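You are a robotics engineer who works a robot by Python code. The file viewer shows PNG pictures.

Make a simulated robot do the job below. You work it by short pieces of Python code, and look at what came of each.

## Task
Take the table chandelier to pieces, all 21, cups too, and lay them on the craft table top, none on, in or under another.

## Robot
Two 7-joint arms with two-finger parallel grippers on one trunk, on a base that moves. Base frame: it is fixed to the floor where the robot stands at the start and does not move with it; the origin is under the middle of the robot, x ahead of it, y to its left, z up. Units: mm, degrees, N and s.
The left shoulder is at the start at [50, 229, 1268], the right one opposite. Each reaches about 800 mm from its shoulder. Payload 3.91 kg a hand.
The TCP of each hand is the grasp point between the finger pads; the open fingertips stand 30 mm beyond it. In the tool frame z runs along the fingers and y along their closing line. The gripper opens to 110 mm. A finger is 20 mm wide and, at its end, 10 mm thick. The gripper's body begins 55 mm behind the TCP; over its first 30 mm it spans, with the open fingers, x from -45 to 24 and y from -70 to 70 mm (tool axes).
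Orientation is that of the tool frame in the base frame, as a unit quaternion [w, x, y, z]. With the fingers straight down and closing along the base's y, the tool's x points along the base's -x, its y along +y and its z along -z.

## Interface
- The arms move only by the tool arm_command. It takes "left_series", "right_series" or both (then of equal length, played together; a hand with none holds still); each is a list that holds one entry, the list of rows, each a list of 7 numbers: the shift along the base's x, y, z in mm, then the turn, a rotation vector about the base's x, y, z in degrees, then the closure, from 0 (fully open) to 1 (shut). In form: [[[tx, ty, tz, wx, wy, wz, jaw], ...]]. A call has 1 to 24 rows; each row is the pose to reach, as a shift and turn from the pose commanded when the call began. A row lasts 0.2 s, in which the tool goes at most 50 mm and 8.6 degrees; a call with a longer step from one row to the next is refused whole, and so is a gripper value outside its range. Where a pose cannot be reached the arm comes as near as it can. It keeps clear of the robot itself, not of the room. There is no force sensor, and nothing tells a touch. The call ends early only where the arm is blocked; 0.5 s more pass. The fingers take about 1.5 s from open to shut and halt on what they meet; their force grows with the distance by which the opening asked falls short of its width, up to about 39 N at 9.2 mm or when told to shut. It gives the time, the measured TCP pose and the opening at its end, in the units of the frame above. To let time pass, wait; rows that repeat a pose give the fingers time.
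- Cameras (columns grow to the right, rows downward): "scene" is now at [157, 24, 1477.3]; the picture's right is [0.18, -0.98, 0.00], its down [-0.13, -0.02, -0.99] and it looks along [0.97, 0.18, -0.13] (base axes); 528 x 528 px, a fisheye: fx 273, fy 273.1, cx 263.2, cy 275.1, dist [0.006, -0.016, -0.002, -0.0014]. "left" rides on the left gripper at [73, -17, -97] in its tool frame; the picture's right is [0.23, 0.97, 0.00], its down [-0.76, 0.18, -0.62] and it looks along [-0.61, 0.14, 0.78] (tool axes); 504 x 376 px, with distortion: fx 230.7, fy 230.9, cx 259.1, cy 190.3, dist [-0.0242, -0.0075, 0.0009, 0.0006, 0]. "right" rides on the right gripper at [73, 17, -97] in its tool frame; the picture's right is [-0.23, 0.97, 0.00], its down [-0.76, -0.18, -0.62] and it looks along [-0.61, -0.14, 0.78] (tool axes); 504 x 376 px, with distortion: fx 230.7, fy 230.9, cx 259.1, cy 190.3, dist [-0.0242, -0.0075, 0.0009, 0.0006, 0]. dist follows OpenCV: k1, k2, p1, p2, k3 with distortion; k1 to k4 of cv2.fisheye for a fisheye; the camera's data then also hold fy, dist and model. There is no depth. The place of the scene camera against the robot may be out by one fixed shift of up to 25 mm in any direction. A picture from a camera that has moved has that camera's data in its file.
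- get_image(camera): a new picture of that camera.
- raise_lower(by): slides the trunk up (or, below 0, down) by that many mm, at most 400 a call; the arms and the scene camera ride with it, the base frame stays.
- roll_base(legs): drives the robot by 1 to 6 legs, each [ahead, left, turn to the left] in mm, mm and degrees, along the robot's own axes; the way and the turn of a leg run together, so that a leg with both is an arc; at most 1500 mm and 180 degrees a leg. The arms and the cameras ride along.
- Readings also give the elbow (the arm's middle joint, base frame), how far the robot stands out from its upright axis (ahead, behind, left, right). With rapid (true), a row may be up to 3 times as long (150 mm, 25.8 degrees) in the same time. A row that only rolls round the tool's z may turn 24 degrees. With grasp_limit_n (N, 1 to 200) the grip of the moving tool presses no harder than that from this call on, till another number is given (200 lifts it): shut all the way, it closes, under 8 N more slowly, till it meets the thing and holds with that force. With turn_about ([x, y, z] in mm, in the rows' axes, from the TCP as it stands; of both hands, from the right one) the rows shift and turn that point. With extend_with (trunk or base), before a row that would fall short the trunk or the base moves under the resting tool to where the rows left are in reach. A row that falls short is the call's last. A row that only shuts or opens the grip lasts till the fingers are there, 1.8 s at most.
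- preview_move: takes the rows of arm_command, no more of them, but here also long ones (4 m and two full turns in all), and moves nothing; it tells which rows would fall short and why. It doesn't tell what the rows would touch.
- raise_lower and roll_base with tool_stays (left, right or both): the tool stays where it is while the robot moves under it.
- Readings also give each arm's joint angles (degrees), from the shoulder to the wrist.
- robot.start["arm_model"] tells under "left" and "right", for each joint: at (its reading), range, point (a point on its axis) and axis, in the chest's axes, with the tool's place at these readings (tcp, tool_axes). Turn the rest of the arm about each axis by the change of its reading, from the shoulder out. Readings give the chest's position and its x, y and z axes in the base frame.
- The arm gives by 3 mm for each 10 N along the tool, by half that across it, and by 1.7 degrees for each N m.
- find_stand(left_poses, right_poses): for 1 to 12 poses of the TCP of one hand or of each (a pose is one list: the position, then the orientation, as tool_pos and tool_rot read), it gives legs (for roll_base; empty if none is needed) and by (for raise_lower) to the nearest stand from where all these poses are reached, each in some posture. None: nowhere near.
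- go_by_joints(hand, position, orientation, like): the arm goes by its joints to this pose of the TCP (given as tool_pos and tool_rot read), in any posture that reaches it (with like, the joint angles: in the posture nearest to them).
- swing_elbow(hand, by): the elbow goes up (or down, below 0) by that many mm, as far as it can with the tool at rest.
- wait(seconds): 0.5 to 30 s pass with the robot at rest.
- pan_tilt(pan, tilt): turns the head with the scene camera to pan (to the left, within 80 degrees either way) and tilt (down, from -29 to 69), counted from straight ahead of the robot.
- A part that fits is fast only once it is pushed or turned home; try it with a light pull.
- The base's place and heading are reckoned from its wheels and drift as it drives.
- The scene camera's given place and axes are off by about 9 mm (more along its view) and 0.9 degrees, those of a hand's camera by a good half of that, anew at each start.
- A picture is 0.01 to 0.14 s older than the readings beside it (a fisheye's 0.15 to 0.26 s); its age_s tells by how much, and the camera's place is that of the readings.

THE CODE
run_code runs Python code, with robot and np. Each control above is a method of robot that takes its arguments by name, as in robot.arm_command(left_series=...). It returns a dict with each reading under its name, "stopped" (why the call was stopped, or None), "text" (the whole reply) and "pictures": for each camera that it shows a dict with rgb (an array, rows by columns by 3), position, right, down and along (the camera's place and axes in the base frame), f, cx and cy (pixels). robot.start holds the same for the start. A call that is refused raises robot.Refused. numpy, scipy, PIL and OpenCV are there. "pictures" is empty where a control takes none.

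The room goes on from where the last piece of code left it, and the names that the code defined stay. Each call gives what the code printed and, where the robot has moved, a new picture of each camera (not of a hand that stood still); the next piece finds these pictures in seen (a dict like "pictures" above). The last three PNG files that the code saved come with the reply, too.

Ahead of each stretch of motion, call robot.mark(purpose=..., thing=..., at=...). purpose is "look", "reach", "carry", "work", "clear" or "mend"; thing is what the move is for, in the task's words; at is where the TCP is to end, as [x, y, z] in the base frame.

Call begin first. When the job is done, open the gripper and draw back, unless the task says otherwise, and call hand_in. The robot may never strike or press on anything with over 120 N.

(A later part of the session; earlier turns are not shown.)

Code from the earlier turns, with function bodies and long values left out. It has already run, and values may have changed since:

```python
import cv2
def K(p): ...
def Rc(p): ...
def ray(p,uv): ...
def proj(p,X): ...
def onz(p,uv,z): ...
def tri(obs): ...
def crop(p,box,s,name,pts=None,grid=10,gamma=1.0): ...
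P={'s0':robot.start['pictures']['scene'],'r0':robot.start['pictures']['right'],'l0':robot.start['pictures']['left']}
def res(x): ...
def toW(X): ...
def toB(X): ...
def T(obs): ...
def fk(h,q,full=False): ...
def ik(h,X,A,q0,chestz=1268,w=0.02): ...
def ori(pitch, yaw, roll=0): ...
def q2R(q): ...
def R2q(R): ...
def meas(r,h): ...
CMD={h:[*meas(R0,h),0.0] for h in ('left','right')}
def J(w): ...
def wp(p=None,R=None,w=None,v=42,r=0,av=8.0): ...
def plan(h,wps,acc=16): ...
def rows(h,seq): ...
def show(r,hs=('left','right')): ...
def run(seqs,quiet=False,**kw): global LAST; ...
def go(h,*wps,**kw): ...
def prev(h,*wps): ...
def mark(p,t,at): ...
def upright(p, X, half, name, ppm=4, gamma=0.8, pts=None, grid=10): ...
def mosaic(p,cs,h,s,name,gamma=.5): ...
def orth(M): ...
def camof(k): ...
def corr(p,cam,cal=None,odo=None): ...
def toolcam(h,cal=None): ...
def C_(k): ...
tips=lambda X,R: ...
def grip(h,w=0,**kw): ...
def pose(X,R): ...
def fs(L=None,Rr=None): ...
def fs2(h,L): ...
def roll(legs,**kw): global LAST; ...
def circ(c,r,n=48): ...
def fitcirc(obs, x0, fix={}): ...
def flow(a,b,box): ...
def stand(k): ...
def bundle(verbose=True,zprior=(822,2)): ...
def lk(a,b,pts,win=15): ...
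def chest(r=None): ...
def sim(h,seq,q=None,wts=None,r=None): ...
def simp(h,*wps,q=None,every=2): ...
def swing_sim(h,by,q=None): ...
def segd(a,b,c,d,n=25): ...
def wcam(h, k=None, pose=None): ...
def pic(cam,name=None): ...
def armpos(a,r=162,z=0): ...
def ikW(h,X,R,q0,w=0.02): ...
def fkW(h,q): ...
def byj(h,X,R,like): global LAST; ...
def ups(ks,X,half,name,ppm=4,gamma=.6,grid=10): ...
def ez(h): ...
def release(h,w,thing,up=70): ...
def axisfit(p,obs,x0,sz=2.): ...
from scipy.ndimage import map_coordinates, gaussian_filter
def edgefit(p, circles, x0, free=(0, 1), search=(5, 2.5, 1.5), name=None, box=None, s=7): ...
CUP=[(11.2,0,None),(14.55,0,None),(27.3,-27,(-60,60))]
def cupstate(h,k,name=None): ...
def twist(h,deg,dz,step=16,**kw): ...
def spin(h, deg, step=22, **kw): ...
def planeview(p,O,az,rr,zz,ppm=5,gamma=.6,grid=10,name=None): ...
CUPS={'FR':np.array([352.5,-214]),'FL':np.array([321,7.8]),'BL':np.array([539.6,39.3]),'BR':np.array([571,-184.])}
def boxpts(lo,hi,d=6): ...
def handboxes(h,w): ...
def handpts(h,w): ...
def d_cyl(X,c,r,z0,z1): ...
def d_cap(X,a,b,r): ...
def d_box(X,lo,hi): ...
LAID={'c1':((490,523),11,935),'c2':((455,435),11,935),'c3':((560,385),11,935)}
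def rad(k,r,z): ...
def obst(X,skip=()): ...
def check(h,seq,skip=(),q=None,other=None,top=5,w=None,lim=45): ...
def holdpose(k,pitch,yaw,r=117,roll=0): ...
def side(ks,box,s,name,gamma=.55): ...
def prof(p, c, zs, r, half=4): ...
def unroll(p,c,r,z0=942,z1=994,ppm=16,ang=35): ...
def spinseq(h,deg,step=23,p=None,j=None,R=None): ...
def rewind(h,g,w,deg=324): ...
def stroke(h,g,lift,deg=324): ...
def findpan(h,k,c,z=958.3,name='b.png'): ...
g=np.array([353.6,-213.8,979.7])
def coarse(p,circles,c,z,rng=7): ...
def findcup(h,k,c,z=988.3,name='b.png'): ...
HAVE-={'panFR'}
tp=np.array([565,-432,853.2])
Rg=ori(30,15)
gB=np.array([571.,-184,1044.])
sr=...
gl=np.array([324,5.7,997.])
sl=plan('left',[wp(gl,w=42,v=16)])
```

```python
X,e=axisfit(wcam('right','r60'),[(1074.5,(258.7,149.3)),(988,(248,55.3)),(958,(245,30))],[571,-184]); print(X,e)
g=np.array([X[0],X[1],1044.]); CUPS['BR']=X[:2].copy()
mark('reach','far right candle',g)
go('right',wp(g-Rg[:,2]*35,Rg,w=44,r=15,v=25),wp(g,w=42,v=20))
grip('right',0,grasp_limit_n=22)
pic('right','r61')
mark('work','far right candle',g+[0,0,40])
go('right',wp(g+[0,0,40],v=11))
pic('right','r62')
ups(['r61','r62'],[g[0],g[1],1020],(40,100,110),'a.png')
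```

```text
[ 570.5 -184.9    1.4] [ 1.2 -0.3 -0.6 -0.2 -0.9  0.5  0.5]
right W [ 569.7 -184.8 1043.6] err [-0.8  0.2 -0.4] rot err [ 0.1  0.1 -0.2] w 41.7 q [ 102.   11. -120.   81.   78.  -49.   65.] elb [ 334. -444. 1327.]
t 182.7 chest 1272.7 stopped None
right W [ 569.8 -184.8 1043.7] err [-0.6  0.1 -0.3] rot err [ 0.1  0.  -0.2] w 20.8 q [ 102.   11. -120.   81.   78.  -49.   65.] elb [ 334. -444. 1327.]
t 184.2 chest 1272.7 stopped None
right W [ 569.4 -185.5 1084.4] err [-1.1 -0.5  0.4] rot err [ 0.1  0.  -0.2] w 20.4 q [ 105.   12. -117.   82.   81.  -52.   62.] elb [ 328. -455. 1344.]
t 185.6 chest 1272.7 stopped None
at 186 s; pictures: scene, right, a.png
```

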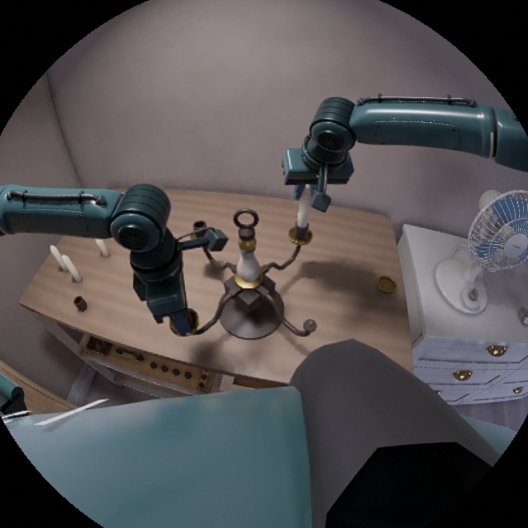

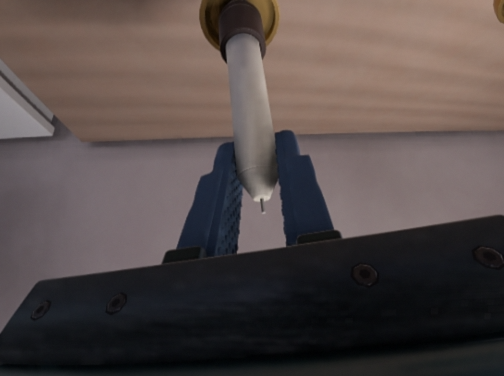

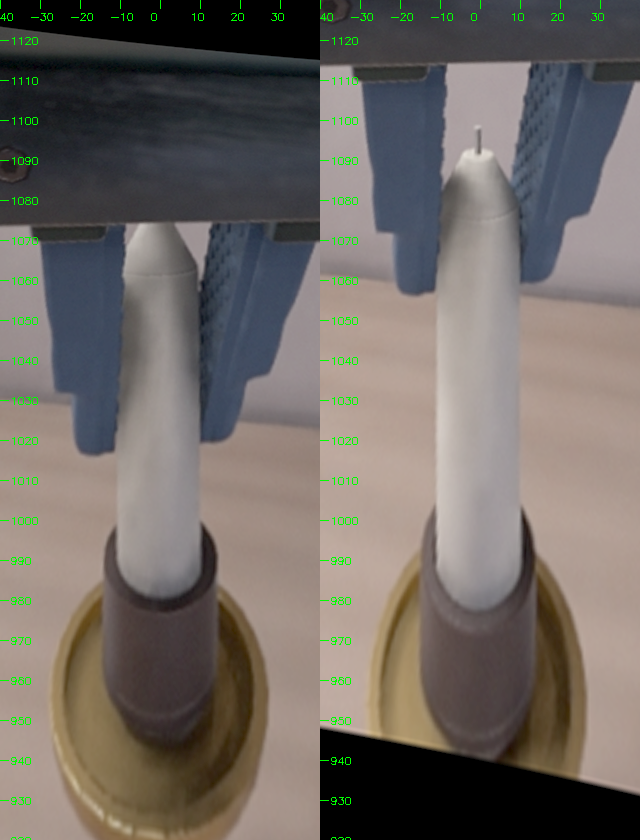

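```python
mark('work','far right candle',g+[0,0,60])
go('right',wp(g+[0,0,60],v=5),grasp_limit_n=30)
pic('right','r63');pic('scene','s63')
ups(['r62','r63','s63'],[g[0],g[1],1030],(40,90,110),'a.png')
```

```text
right W [ 571.  -185.9 1104.4] err [ 0.5 -1.   0.4] rot err [ 0.2  0.1 -0.2] w 20.4 q [ 107.   12. -116.   82.   84.  -53.   60.] elb [ 325. -454. 1355.]
t 186.8 chest 1274.7 stopped None
at 187 s; pictures: scene, right, a.png
```

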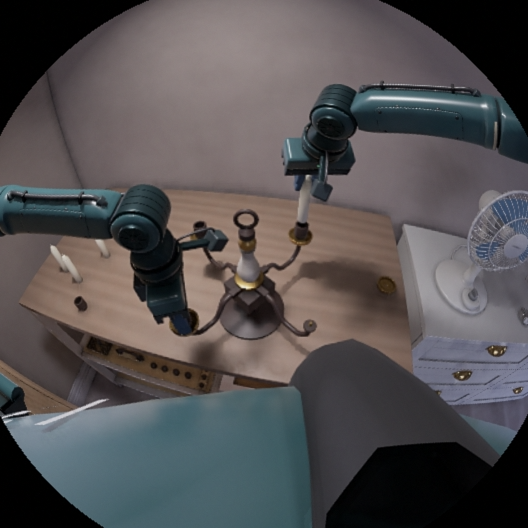

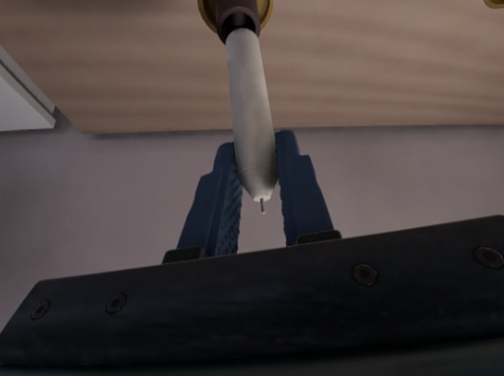

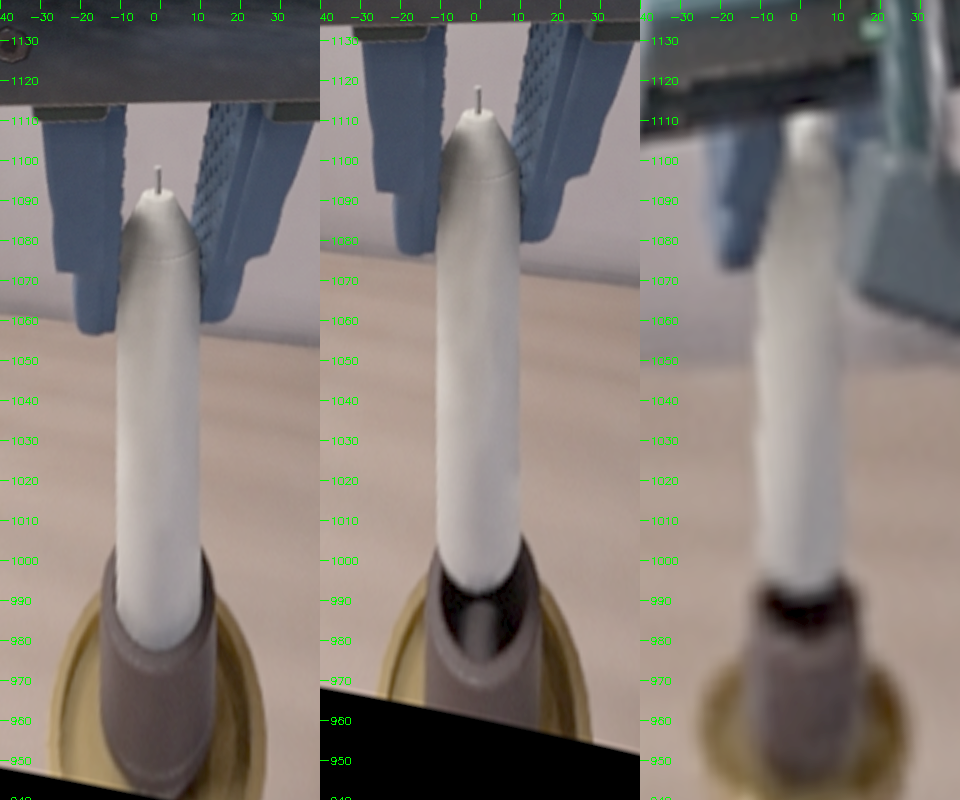

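```python
HAVE-={'candleBR'}
t_=np.array([660,-400,919.5]); Rp=ori(30,2)
sr=plan('right',[wp([580,-205,1112],v=15,r=12),wp([640,-350,1060],ori(30,6),r=70,v=36),wp(t_+[0,0,55],Rp,r=35,v=32),wp(t_+[0,0,10],v=18),wp(t_,v=4)])
check('right',sr,w=21)
mark('carry','far right candle',t_)
run({'right':sr})
pic('right','r64'); ups(['r64'],t_,(50,125,30),'a.png',ppm=5)
```

```text
right 16 rows; ik err 0.2 limit margin [ 62.  37.  26.  50.  79.  62. 114.] end q [  83.   22. -121.   52.   85.  -34.   41.] elb [ 323. -506. 1230.] wr [ 565. -403. 1084.]
    []
right W [ 660.3 -399.   923.6] err [0.3 1.  4.1] rot err [ 0.  -0.1  0.2] w 20.4 q [  84.   23. -120.   53.   84.  -35.   41.] elb [ 322. -506. 1231.]
t 190.3 chest 1272.3 stopped None
at 190 s; pictures: scene, right, a.png
```

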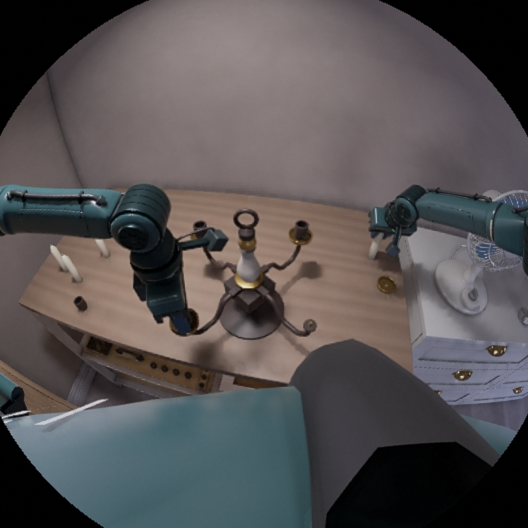

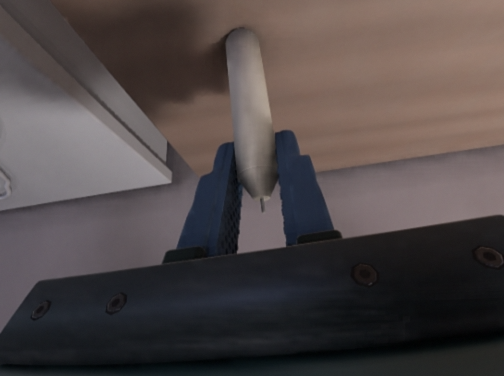

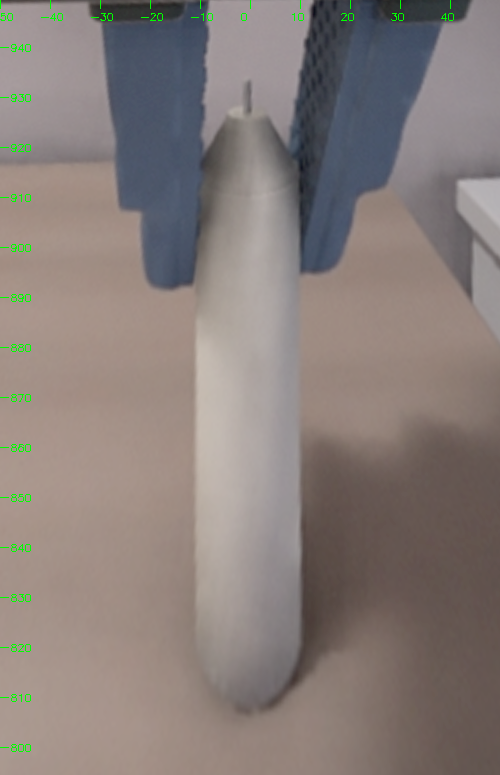

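```python
release('right',44,'far right candle'); LAID['c4']=((660,-400),11,935)
B=CUPS['BR']
for yw in(-120,-130,-140):
    sr=plan('right',[wp(CMD['right'][0]+[-6,0,65],v=25,r=25),wp([585,-270,1055],ori(12,-50),r=60,av=16),wp([B[0],B[1],1050],ori(0,yw),w=46,av=16)])
    check('right',sr)
```

```text
right 14 rows; ik err 0.1 limit margin [71. 20. 26. 42. 53. 35.  9.] end q [  95.   -3. -113.   44.  111.  -78.  163.] elb [ 341. -372. 1293.] wr [ 571. -185. 1240.]
    [('c4', 10.9, 'f-', 1), ('cupBR', 32.1, 'f-', 11)]
right 14 rows; ik err 0.1 limit margin [72. 20. 26. 42. 51. 35.  0.] end q [  96.   -3. -115.   44.  113.  -78.  172.] elb [ 341. -371. 1296.] wr [ 570. -185. 1240.]
    [('c4', 10.9, 'f-', 1), ('cupBR', 32.0, 'f-', 11)]
right 15 rows; ik err 0.1 limit margin [67. 15. 11. 42. 28. 35.  0.] end q [ 103.   -8. -136.   44.  136.  -70.  172.] elb [ 334. -349. 1327.] wr [ 570. -185. 1240.]
    [('c4', 10.9, 'f-', 1), ('cupBR', 32.0, 'f-', 12)]
at 191 s; pictures: scene, right
```

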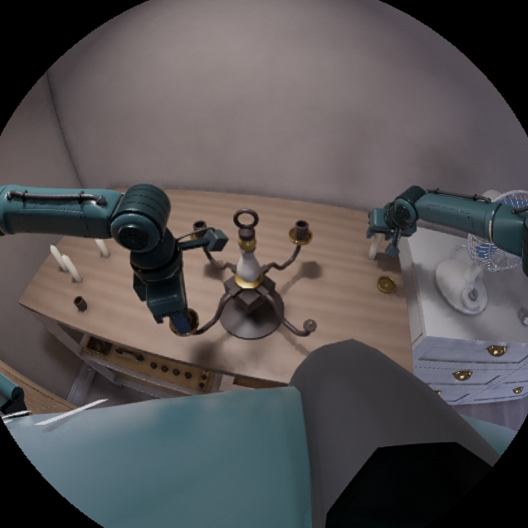

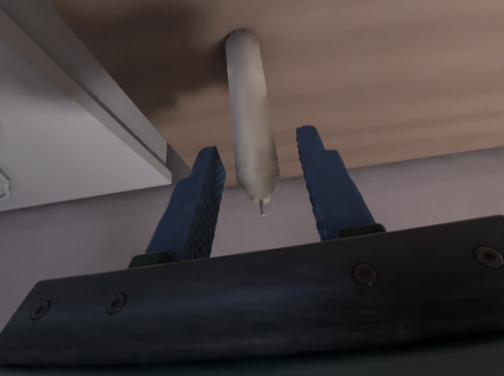

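```python
sr=plan('right',[wp(CMD['right'][0]+[-6,0,65],v=25,r=25),wp([585,-270,1055],ori(12,-50),r=60,av=16),wp([B[0],B[1],1045],ori(0,-124),w=46,av=16)])
mark('reach','far right cup',[B[0],B[1],997])
run({'right':sr},rapid=True)
pic('right','r65'); cb=findcup('right','r65',B)
go('right',wp([cb[0],cb[1],997],w=42,v=16))
pic('right','r66'); cb=findcup('right','r66',cb,name='a.png')
pic('left','l66'); cf=findcup('left','l66',[324.5,7])
```

```text
right W [ 570.7 -185.1 1045.8] err [ 0.2 -0.1  0.8] rot err [-0.1  0.1  0. ] w 45.6 q [  96.   -3. -115.   43.  112.  -77.  167.] elb [ 341. -368. 1290.]
t 194.5 chest 1272.5 stopped None
cup [ 573.5 -183.7  988.3] 0.18 z free [ 573.7 -183.6  988.7]
right W [ 573.2 -183.4  997.3] err [-0.4  0.3  0.3] rot err [-0.1  0.1  0. ] w 42.5 q [  89.   -5. -115.   38.  110.  -74.  165.] elb [ 339. -359. 1261.]
t 195.8 chest 1272.5 stopped None
cup [ 574.5 -184.   988.3] 0.14 z free [ 574.6 -183.9  988.5]
cup [324.6   6.8 988.3] 0.12 z free [324.3   7.3 987.5]
at 196 s; pictures: scene, right, a.png, b.png
```

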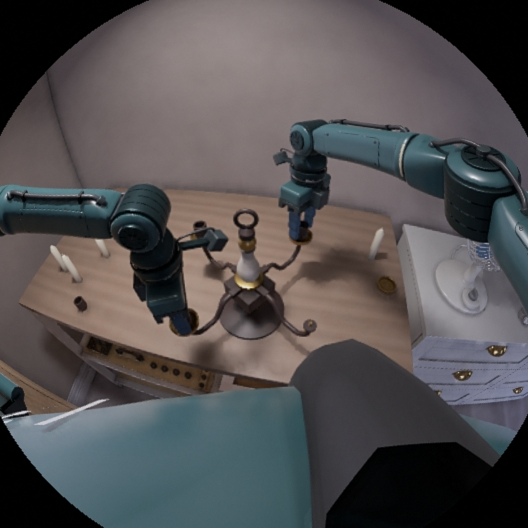

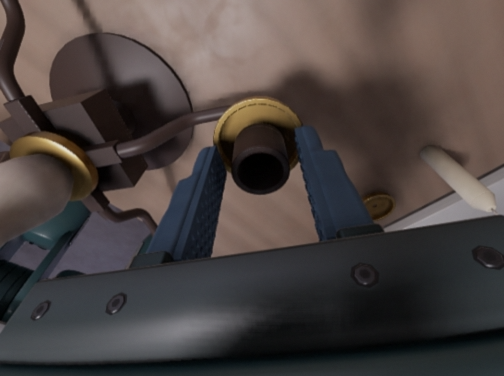

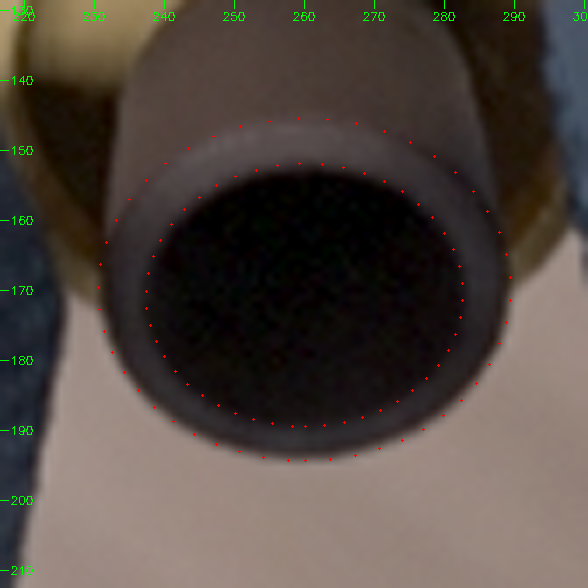

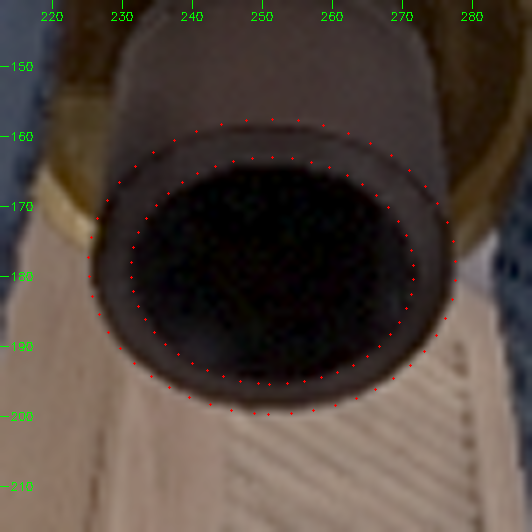

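```python
def strokes(G,lift,deg=330,**kw):
    S={}
    for h,g in G.items():
        R=CMD[h][1]; g=np.array(g,float); g2=g+[0,0,lift]
        S[h]=([[g,R,J(37)]] if np.linalg.norm(g-CMD[h][0])>.05 else [])+[[g,R,1.0]]
    n=max(len(v) for v in S.values()); S={h:[v[0]]*(n-len(v))+v for h,v in S.items()}
    for h,g in G.items():
        g2=np.array(g,float)+[0,0,lift]; S[h]+=([[g2,CMD[h][1],1.0]] if lift else [])+spinseq(h,deg,p=g2,j=1.0)
    return run(S,**kw)
def rewinds(G,w,deg=330):
    S={}
    for h,g in G.items():
        R=CMD[h][1]; g=np.array(g,float); S[h]=([[g,R,CMD[h][2]]] if np.linalg.norm(g-CMD[h][0])>1.5 else [])+[[g,R,J(w)]]
    n=max(len(v) for v in S.values()); S={h:[v[0]]*(n-len(v))+v+spinseq(h,-deg,p=G[h],j=J(w)) for h,v in S.items()}
    return run(S,quiet=True)
def gap(h,k):
    w=wcam(h,k); X,R=P[k]['cmd']; a,ea=edgefit(w,CUP[:2],coarse(w,CUP[:2],X,X[2]-9,4),free=(0,1,2),search=(1.5,1.2))
    b,eb=edgefit(w,[(27.3,0,(-100,-35)),(27.3,0,(35,100))],[*a[:2],a[2]-31,0],free=(0,1,2),search=(3,2,1.5))
    with np.printoptions(precision=1): print(k,'cup in tool',(a[:3]-X)@R,'pan in tool',(b[:3]-X)@R,round(eb,2))
G={'left':np.array([324.4,7.0,996.5]),'right':np.array([574.2,-183.9,997.])}
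mark('work','near left cup and far right cup',G['right'])
strokes(G,0,grasp_limit_n=200)
pic('left','l67');pic('right','r67');pic('scene','s67'); gap('left','l67');gap('right','r67')
side(['l67','r67'],(190,70,325,215),4.5,'a.png')
```

```text
left W [324.1   6.9 999.6] err [-0.3 -0.1  3.1] rot err [-0.7 -0.2  0.8] w 29.4 q [ 71.  54. -86. 128.  74. -87. 159.] elb [ 224.  290. 1207.]
right W [ 574.8 -182.4  997.7] err [0.6 1.5 0.7] rot err [0.5 0.1 0.1] w 29.1 q [  86.   -4. -105.   38.  100.  -78. -165.] elb [ 339. -366. 1248.]
t 200.1 chest 1270.4 stopped None
l67 cup in tool [-0.1 -0.2  9.1] pan in tool [-0.5 -0.4 40.3] 0.02
r67 cup in tool [1.1 0.3 7. ] pan in tool [-1.2  0.1 38.1] 0.23
at 200 s; pictures: scene, right, left, a.png
```

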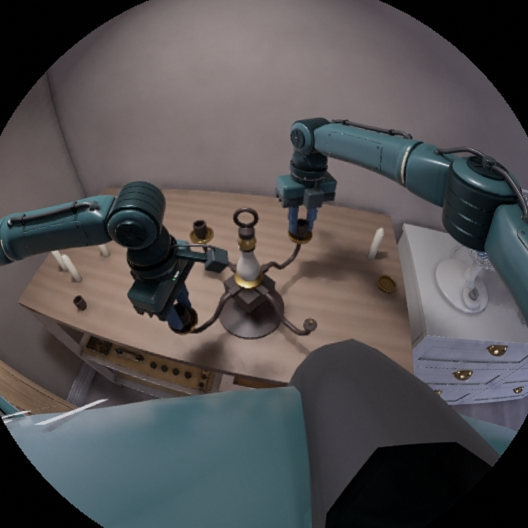

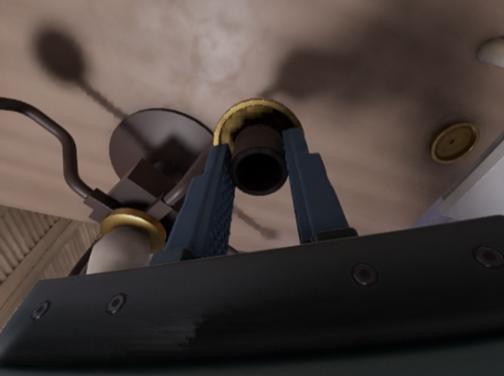

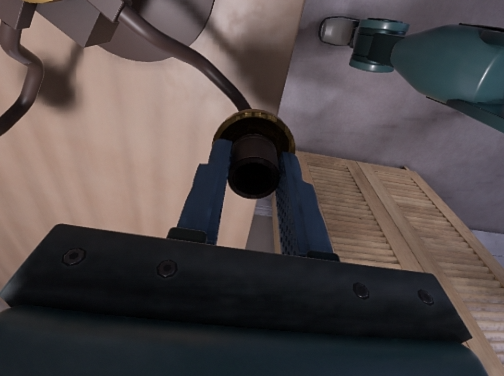

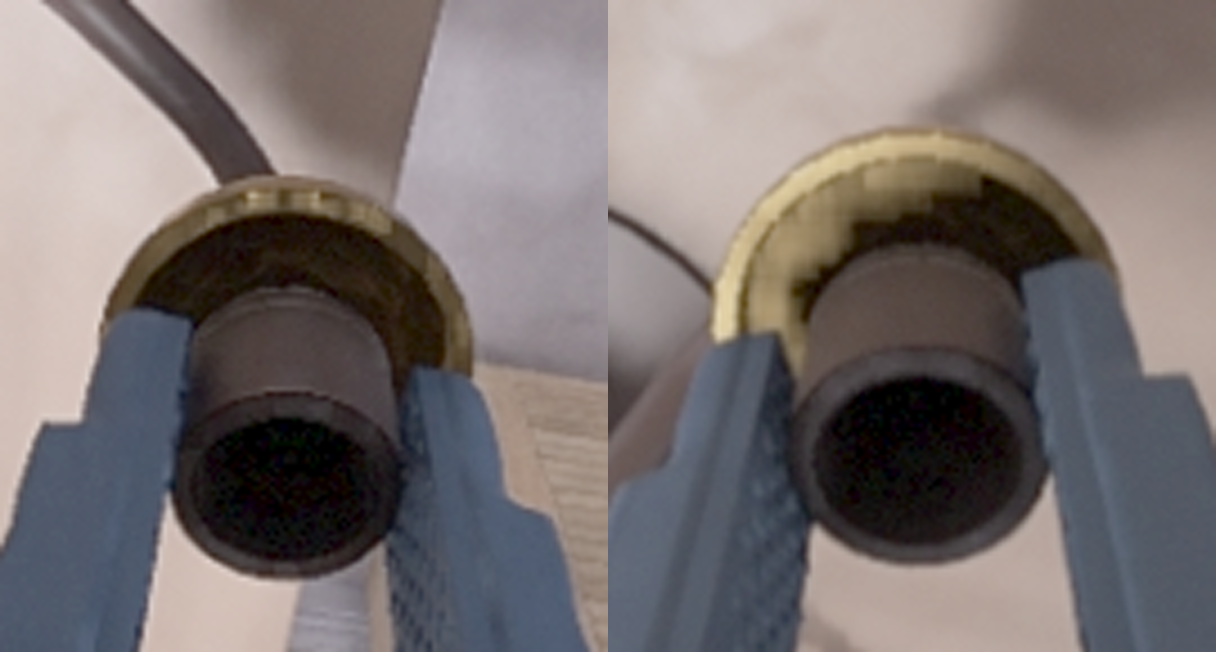

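```python
for i in (1,2):
    G={'left':np.array([324.0,6.8,997.3+i*.9]),'right':np.array([574.2,-183.7,997.3+i*.9])}
    mark('work','near left cup and far right cup',G['right'])
    rewinds(G,42); pic('left','l68');pic('right','r68')
    a=findcup('left','l68',G['left'],z=988+i*.9);b=findcup('right','r68',G['right'],z=988+i*.9)
    assert np.hypot(*(a-G['left'])[:2])<3 and np.hypot(*(b-G['right'])[:2])<3
    strokes(G,0)
    pic('left','l69');pic('right','r69'); gap('left','l69');gap('right','r69')
side(['l69','r69'],(190,70,325,215),4.5,'a.png')
```

```text
cup [324.    6.1 988.9] 0.16 z free [323.6   6.8 987.7]
cup [ 573.6 -183.9  988.9] 0.18 z free [ 573.9 -183.6  989.5]
left W [322.    6.4 999.7] err [-2.  -0.4  1.5] rot err [-0.8 -0.5  0.4] w 29.0 q [ 71.  54. -86. 128.  74. -87. 159.] elb [ 222.  293. 1209.]
right W [ 573.7 -184.   998.7] err [-0.5 -0.3  0.5] rot err [ 0.5 -0.   0.1] w 28.6 q [  86.   -4. -104.   38.   98.  -78. -164.] elb [ 341. -367. 1245.]
t 208.7 chest 1271.3 stopped None
l69 cup in tool [ 0.2 -0.2  8.8] pan in tool [-0.5 -0.4 40.6] 0.01
r69 cup in tool [1.1 0.3 7.8] pan in tool [-0.8  0.  39.5] 0.17
cup [323.6   7.  989.8] 0.17 z free [323.6   7.  989.7]
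cup [ 573.7 -184.5  989.8] 0.2 z free [ 574.1 -184.1  990.7]
left W [ 322.6    5.8 1001. ] err [-1.4 -1.   1.9] rot err [-0.5 -0.2  0.4] w 29.2 q [ 71.  54. -86. 128.  74. -88. 159.] elb [ 225.  290. 1206.]
right W [ 573.7 -184.1 1001.2] err [-0.5 -0.4  2.1] rot err [0.5 0.1 0.3] w 28.5 q [  86.   -4. -103.   38.   98.  -79. -165.] elb [ 339. -364. 1244.]
t 217.0 chest 1270.2 stopped None
l69 cup in tool [-0.1 -0.2  9. ] pan in tool [-0.9 -0.5 42.4] 0.23
r69 cup in tool [0.3 0.3 7.2] pan in tool [-1.8  0.1 40.3] 0.25
at 217 s; pictures: scene, b.png, a.png
```

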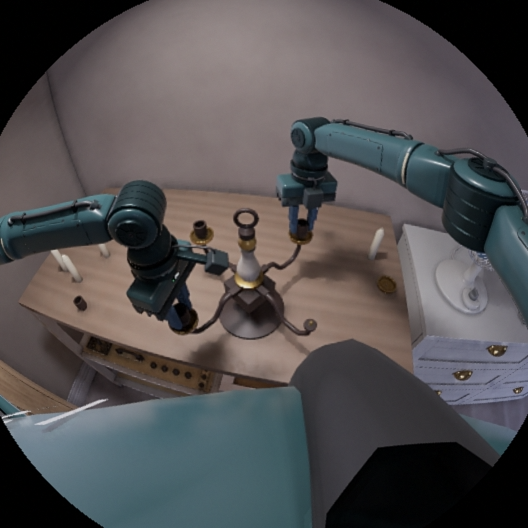

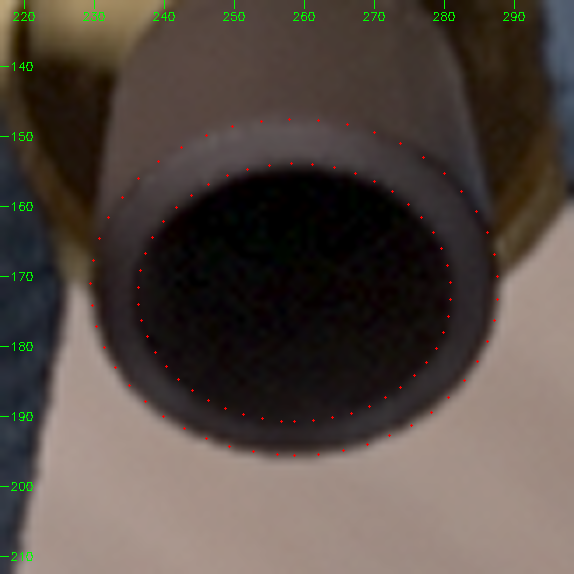

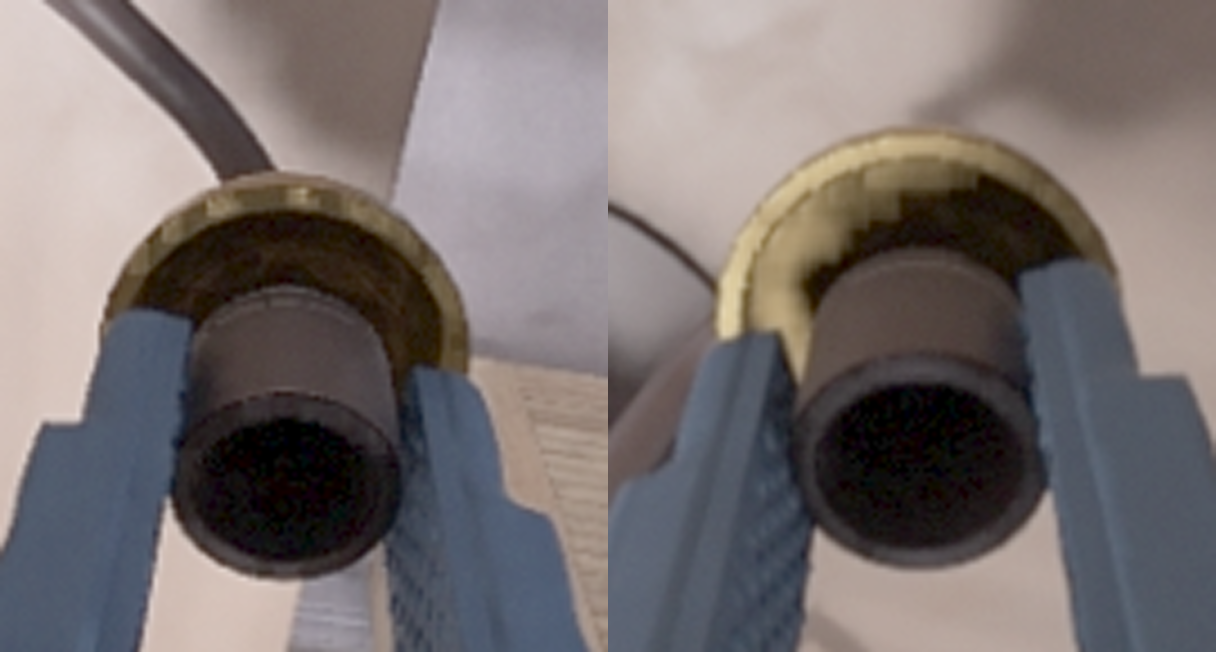

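```python
i=3; G={'left':np.array([323.8,6.8,997.3+i*.9]),'right':np.array([574.0,-184.0,997.3+i*.9])}
mark('work','near left cup and far right cup',G['right']+[0,0,4.5])
rewinds(G,42); strokes(G,4.5)
pic('left','l70');pic('right','r70'); gap('left','l70');gap('right','r70')
side(['l70','r70'],(190,70,325,215),4.5,'a.png')
```

```text
left W [ 323.6    6.5 1004.2] err [-0.2 -0.3 -0.3] rot err [-0.4  0.   0.3] w 28.9 q [ 73.  53. -88. 128.  75. -87. 159.] elb [ 226.  291. 1214.]
right W [ 573.3 -182.7 1003.2] err [-0.7  1.3 -1.3] rot err [-0.1  0.2  0.2] w 28.4 q [  86.   -4. -102.   38.   97.  -79. -164.] elb [ 340. -365. 1249.]
t 225.4 chest 1272.6 stopped None
l70 cup in tool [ 1.2 -0.3  8.9] pan in tool [ 0.1 -0.3 42.9] 0.24
r70 cup in tool [0.9 0.2 8.2] pan in tool [-0.4  0.  41.5] 0.25
at 225 s; pictures: scene, left, a.png
```

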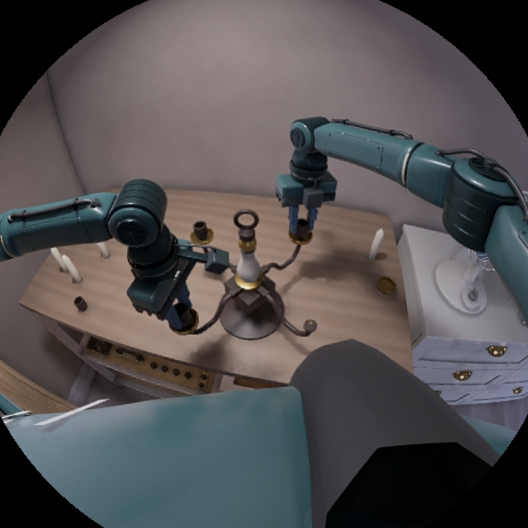

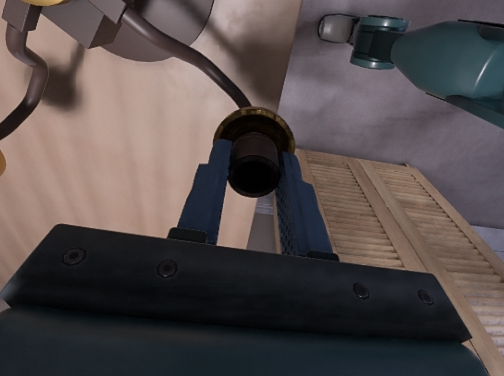

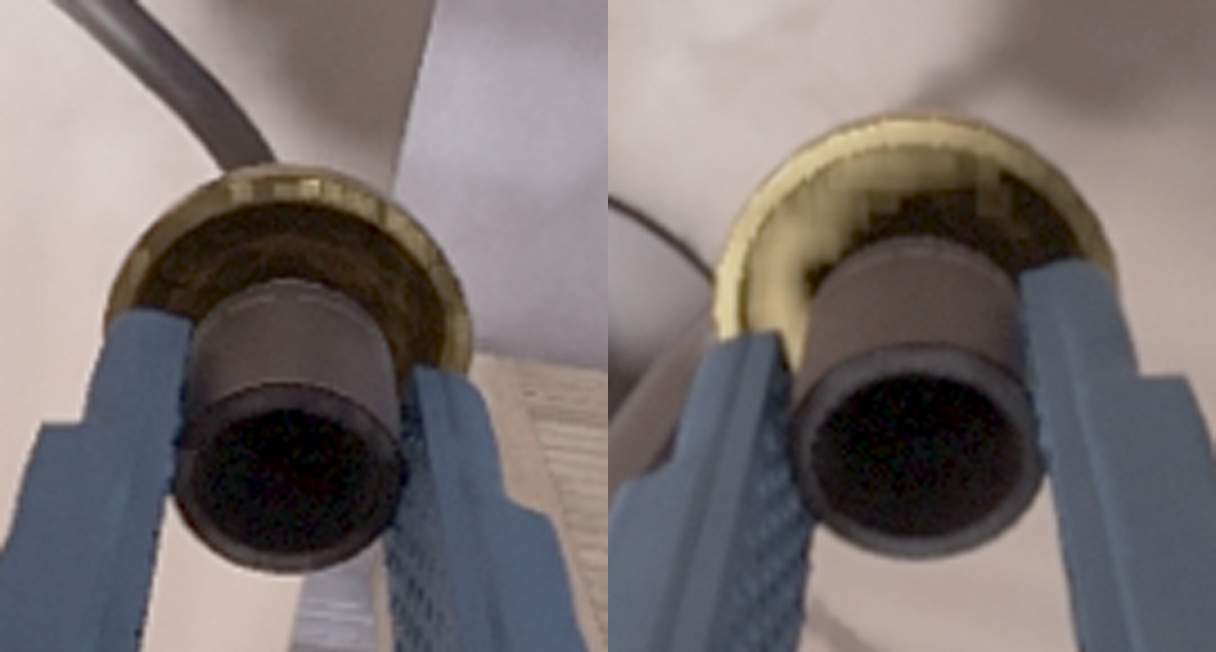

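```python
i=4; G={'left':np.array([323.8,6.8,997.3+i*.9]),'right':np.array([574.0,-184.0,997.3+i*.9])}
mark('work','near left cup and far right cup',G['right']+[0,0,5])
rewinds(G,42); strokes(G,5,deg=200)
pic('left','l71');pic('right','r71'); gap('left','l71');gap('right','r71')
side(['l71','r71'],(190,70,325,215),4.5,'a.png')
```

```text
left W [ 321.4    5.8 1005.3] err [-2.4 -1.  -0.6] rot err [0.4 0.2 0.5] w 29.0 q [ 80.  53. -96. 128.  76. -83.  31.] elb [ 232.  290. 1240.]
right W [ 575.4 -183.3 1005.3] err [ 1.4  0.7 -0.6] rot err [-0.  -0.   0.3] w 28.6 q [  87.   -4. -106.   38.  100.  -78.  -35.] elb [ 338. -360. 1254.]
t 232.8 chest 1275.7 stopped None
l71 cup in tool [ 1.4 -0.5  8.4] pan in tool [-0.7 -0.2 46.6] 0.04
r71 cup in tool [1.1 0.2 8.2] pan in tool [-2.8 -0.3 54.2] 0.19
at 233 s; pictures: scene, right, left, a.png
```

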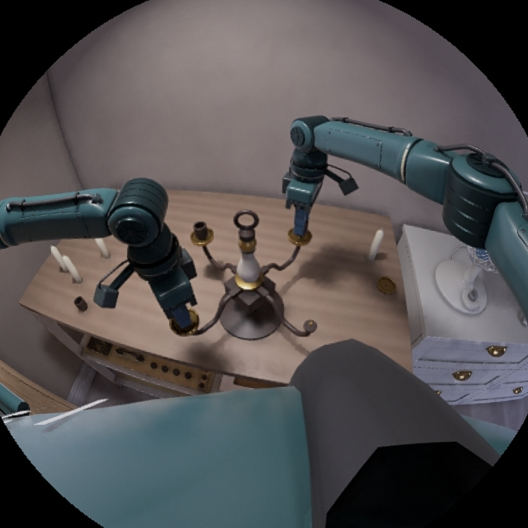

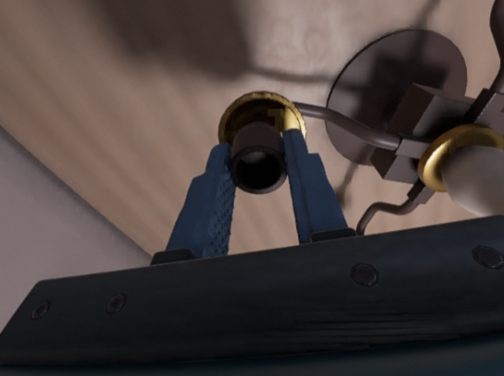

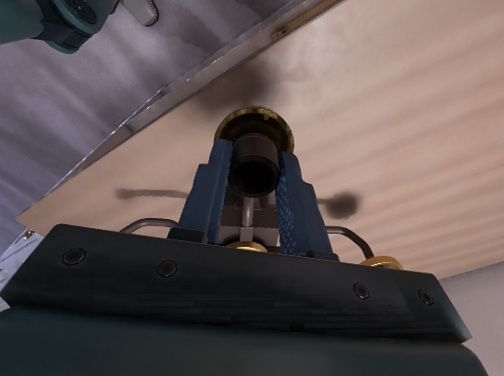

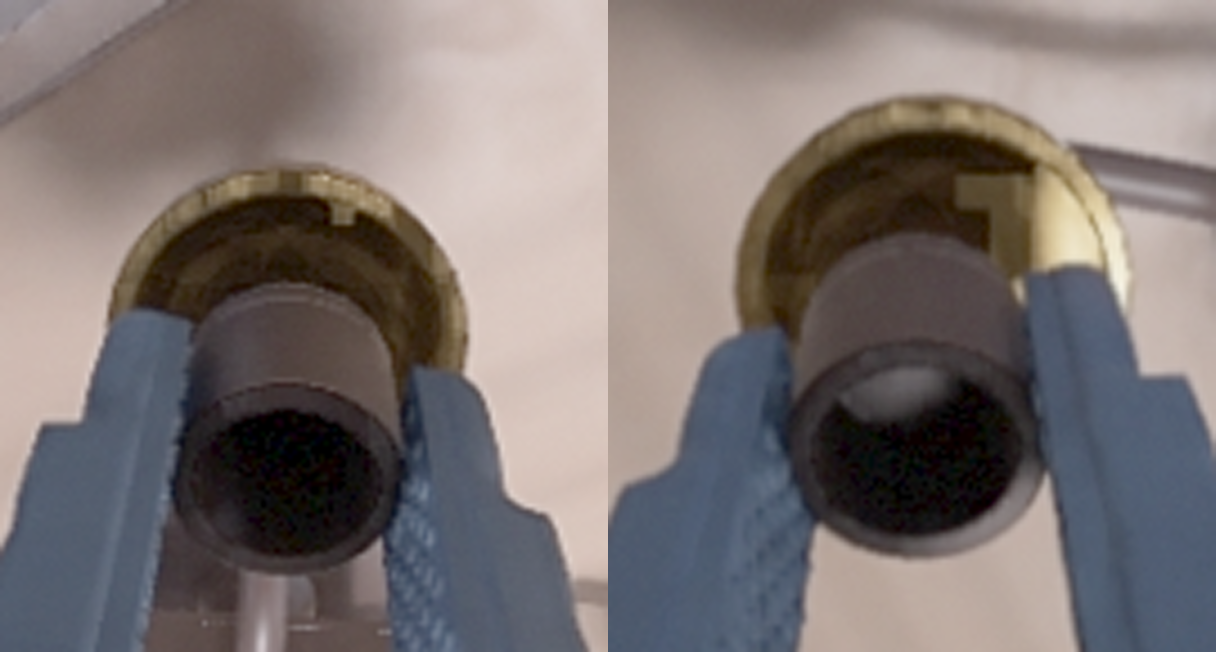

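```python
mark('carry','near left cup and far right cup',CMD['right'][0]+[0,0,11])
run({h:plan(h,[wp(CMD[h][0]+[0,0,11],v=5)]) for h in('left','right')})
pic('left','l72');pic('right','r72')
side(['l71','l72'],(190,70,325,215),4.5,'a.png');side(['r71','r72'],(190,70,325,215),4.5,'b.png')
HAVE-={'cupFL','cupBR'}
tl=np.array([440,310,868.5]); tr=np.array([555,-335,868.])
sl=plan('left',[wp([326,20,1030],v=15,r=10),wp([400,230,1010],ori(0,-15),r=70),wp(tl+[0,0,50],ori(0,5),r=35),wp(tl+[0,0,10],v=20),wp(tl,v=4)])
sr=plan('right',[wp([574,-195,1028],v=15,r=10),wp([560,-310,1010],ori(0,25),r=50),wp(tr+[0,0,50],ori(0,3),r=35),wp(tr+[0,0,10],v=20),wp(tr,v=4)])
check('left',sl,w=29);check('right',sr,w=29)
```

```text
left W [ 323.1    5.6 1019. ] err [-0.7 -1.2  2.1] rot err [0.2 0.1 0.4] w 29.0 q [ 82.  53. -95. 129.  78. -84.  31.] elb [ 233.  291. 1247.]
right W [ 576.  -183.6 1016.3] err [ 2.   0.4 -0.6] rot err [ 0.1 -0.1  0.1] w 28.6 q [  88.   -4. -105.   38.  100.  -79.  -35.] elb [ 340. -363. 1260.]
t 233.8 chest 1275.5 stopped None
left 16 rows; ik err 0.2 limit margin [ 87.  72.  49.  15.  74.  31. 144.] end q [ 67.  63. -98.  68.  90. -60.  12.] elb [ 181.  319. 1210.] wr [ 440.  310. 1058.]
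    [('table', 16.5, 'f+', 15), ('armFL', 26.0, 'f-', 0), ('panFL', 37.0, 'f+', 0), ('c2', 42.2, 'body', 13), ('cupFR_', 43.3, 'f+m', 15)]
right 16 rows; ik err 0.1 limit margin [ 79.  22.  34.  41.  64.  36. 136.] end q [  77.   16. -113.   51.   97.  -62.   32.] elb [ 327. -472. 1199.] wr [ 555. -335. 1058.]
    [('table', 16.0, 'f+', 15), ('armBR', 26.0, 'f+', 0), ('panBR', 33.8, 'f+', 3), ('panFR_', 44.6, 'f-', 15)]
at 234 s; pictures: scene, right, left, a.png, b.png
```

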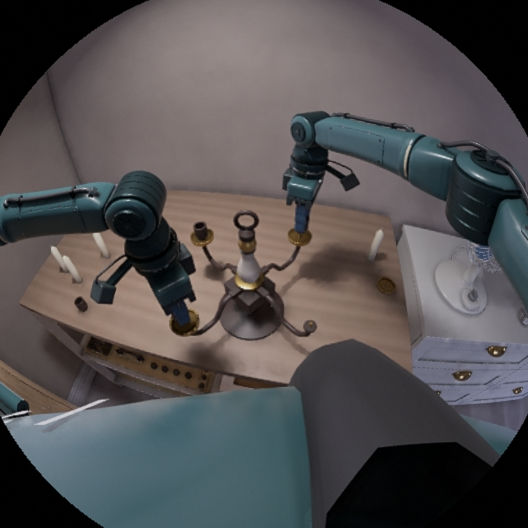

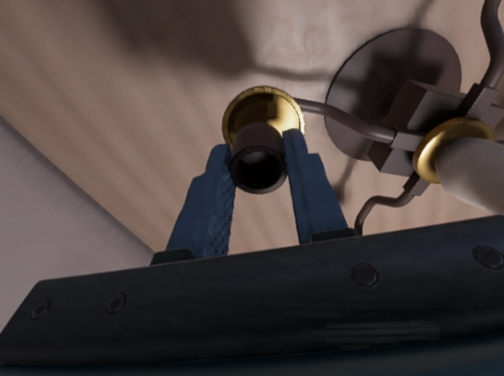

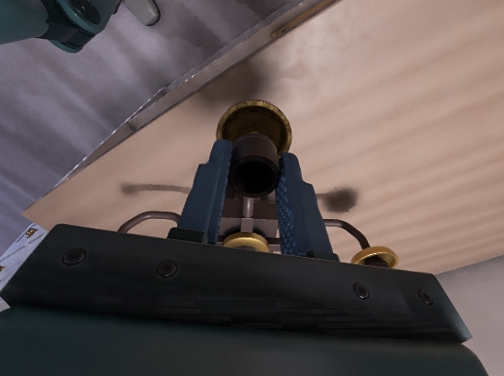

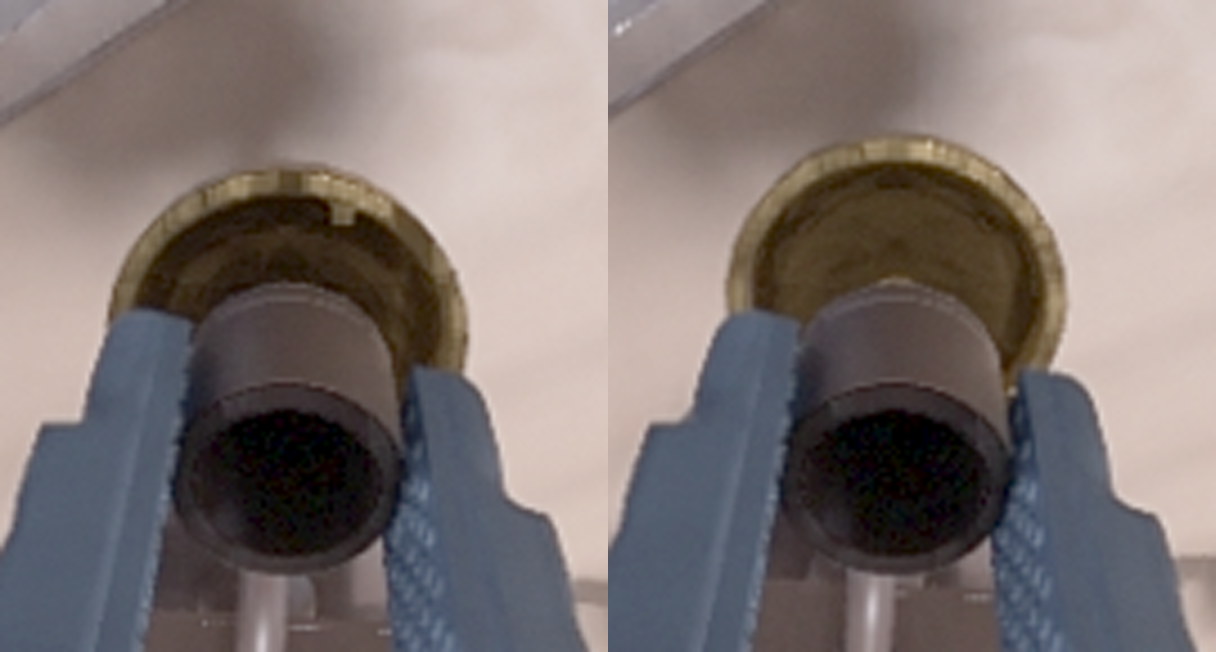

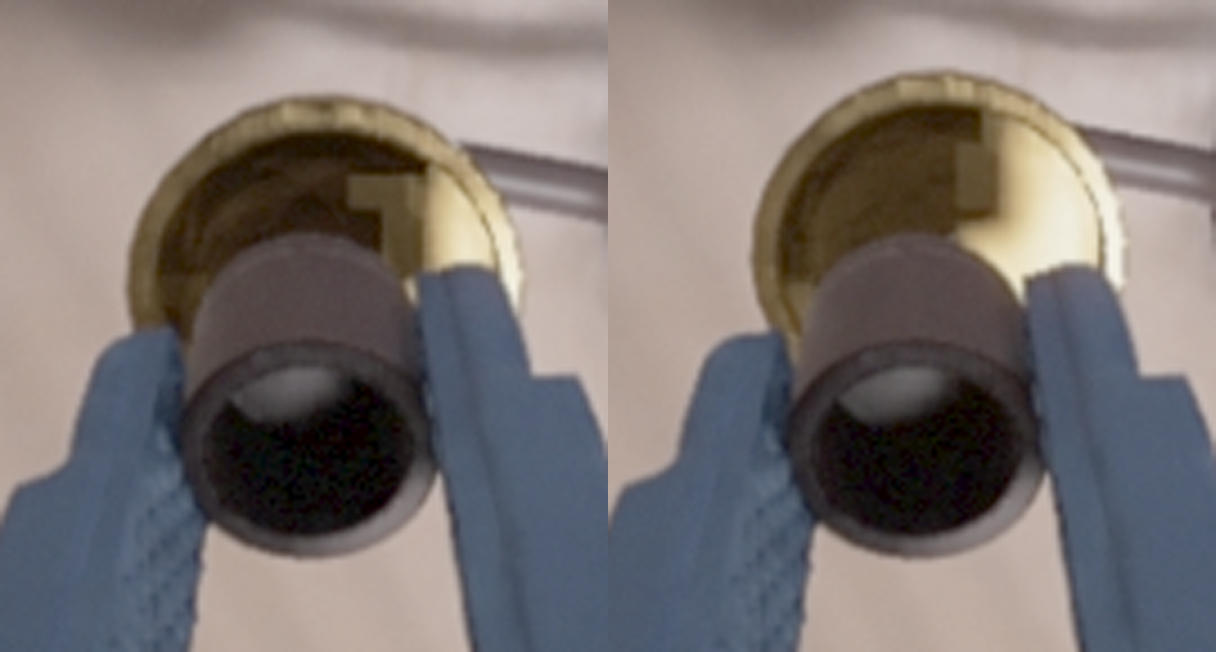

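```python
tl=np.array([440,310,866.]); tr=np.array([565,-345,864.5])
sl=plan('left',[wp([326,20,1030],v=15,r=10),wp([400,230,1010],ori(0,-15),r=70),wp(tl+[0,0,50],ori(0,5),r=35),wp(tl+[0,0,10],v=20),wp(tl,v=4)])
sr=plan('right',[wp([574,-195,1028],v=15,r=10),wp([566,-320,1010],ori(0,25),r=50),wp(tr+[0,0,50],ori(0,3),r=35),wp(tr+[0,0,10],v=20),wp(tr,v=4)])
check('right',sr,w=29)
mark('carry','near left cup and far right cup',tr)
run({'left':sl,'right':sr})
pic('left','l73');pic('right','r73');
```

```text
right 16 rows; ik err 0.1 limit margin [ 79.  22.  35.  41.  64.  36. 139.] end q [  76.   15. -112.   45.   98.  -62.   28.] elb [ 327. -466. 1193.] wr [ 565. -345. 1055.]
    [('table', 12.5, 'f+', 15), ('armBR', 26.0, 'f+', 0), ('panFR_', 33.9, 'f-', 15), ('panBR', 34.5, 'f+', 2), ('c4', 36.0, 'body', 12)]
left W [440.4 310.2 866.1] err [0.4 0.2 0.1] rot err [0.1 0.3 0.2] w 29.0 q [ 66.  62. -97.  68.  90. -60.  12.] elb [ 177.  316. 1205.]
right W [ 565.4 -345.6  865.2] err [ 0.4 -0.6  0.7] rot err [0.1 0.1 0.1] w 28.6 q [  76.   15. -112.   45.   99.  -62.   28.] elb [ 325. -467. 1192.]
t 237.3 chest 1271.7 stopped None
at 237 s; pictures: scene, right, left
```

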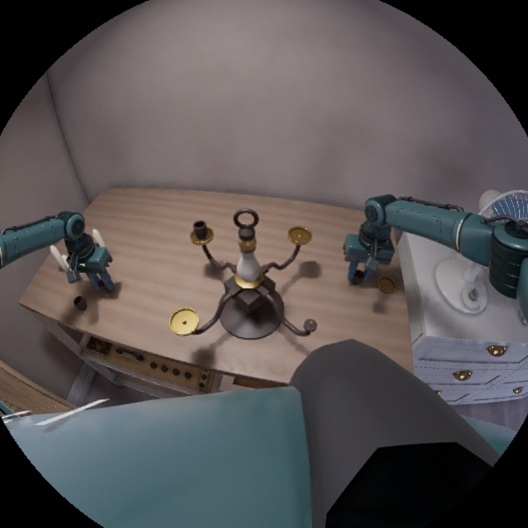

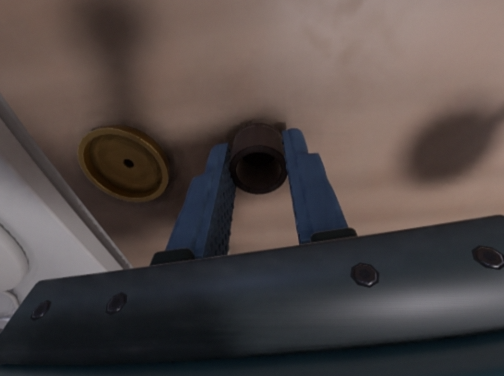

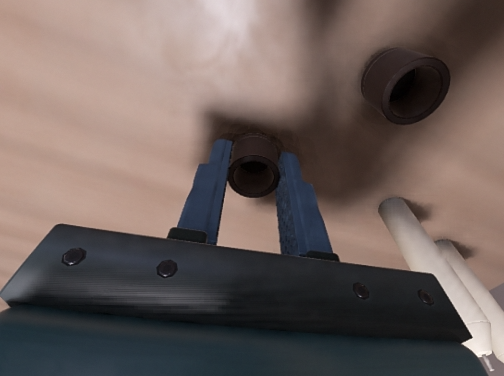

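```python
mark('clear','near left cup and far right cup',tr+[0,0,60])
r=run({h:[[CMD[h][0]+[0,0,-1.8],CMD[h][1],CMD[h][2]]]*2 for h in('left','right')})
run({h:[[CMD[h][0],CMD[h][1],J(46)]] for h in('left','right')},quiet=True)
LAID['cupFL_']=((440,310),15,860);LAID['cupBR_']=((565,-345),15,860)
pl=np.array([322.5,6.5]);pr=np.array([574.,-184])
sl=plan('left',[wp(CMD['left'][0]+[0,0,60],v=28,r=25),wp([385,190,1020],ori(0,-10),w=62,r=70),wp([*pl,1030],ori(0,-15),w=74)])
sr=plan('right',[wp(CMD['right'][0]+[0,0,60],v=28,r=25),wp([568,-290,1025],ori(0,10),w=62,r=50),wp([*pr,1030],ori(0,15),w=74)])
check('left',sl);check('right',sr)
mark('reach','near left pan and far right pan',[*pr,980])
run({'left':sl,'right':sr})
pic('left','l74');pic('right','r74')
def findpan(h,k,c,z=958.3,name='b.png'):
    w=wcam(h,k); M=[(27.2,0,(50,310))]; a,e=edgefit(w,M,coarse(w,[(27.2,0,None)],c,z,5),free=(0,1),search=(2,1.5),name=name)
    print('pan',a[:3],round(e,2),'z free:',edgefit(w,M,a,free=(0,1,2),search=(1.5,))[0][:3]); return a[:3]
pl=findpan('left','l74',pl,name='a.png');pr=findpan('right','r74',pr)
```

```text
left W [440.4 310.2 866.1] err [0.4 0.2 1.9] rot err [0.1 0.1 0.2] w 29.0 q [ 66.  62. -97.  68.  90. -60.  12.] elb [ 177.  316. 1205.]
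right W [ 565.5 -345.7  865.2] err [ 0.5 -0.7  2.5] rot err [0.1 0.1 0.1] w 28.6 q [  76.   15. -112.   45.   99.  -62.   28.] elb [ 331. -465. 1193.]
t 237.8 chest 1272.8 stopped None
left 12 rows; ik err 0.2 limit margin [ 88.  73.  51.  15.  75.  29. 111.] end q [ 82.  54. -93. 129.  81. -86.  61.] elb [ 231.  292. 1244.] wr [ 322.    6. 1220.]
    [('cupFL_', 8.1, 'f+', 0), ('armFL', 27.5, 'f-', 9), ('table', 29.1, 'f+', 0), ('panFL', 38.5, 'f-', 9), ('cupFR_', 41.5, 'f+m', 0)]
right 9 rows; ik err 0.2 limit margin [ 78.  20.  34.  38.  60.  35. 139.] end q [  91.   -3. -107.   40.  104.  -80.   27.] elb [ 341. -367. 1270.] wr [ 574. -184. 1220.]
    [('cupBR_', 8.1, 'f+', 0), ('table', 26.8, 'f+', 0), ('armBR', 27.8, 'f+', 6), ('panFR_', 29.4, 'f-', 0), ('panBR', 35.6, 'f+', 5)]
left W [ 322.4    7.7 1030.2] err [-0.1  1.2  0.2] rot err [0.  0.  0.4] w 74.1 q [ 84.  54. -95. 129.  81. -85.  62.] elb [ 232.  291. 1250.]
right W [ 571.4 -182.8 1030.4] err [-2.6  1.2  0.4] rot err [-0.1  0.1 -0.2] w 73.7 q [  91.   -3. -107.   41.  104.  -80.   28.] elb [ 341. -371. 1271.]
t 241.6 chest 1272.0 stopped None
pan [321.2   4.1 958.3] 0.62 z free: [323.2   4.  955.2]
pan [ 575.8 -183.6  958.3] 0.28 z free: [ 575.1 -183.7  959.7]
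at 242 s; pictures: scene, right, left, a.png, b.png
```

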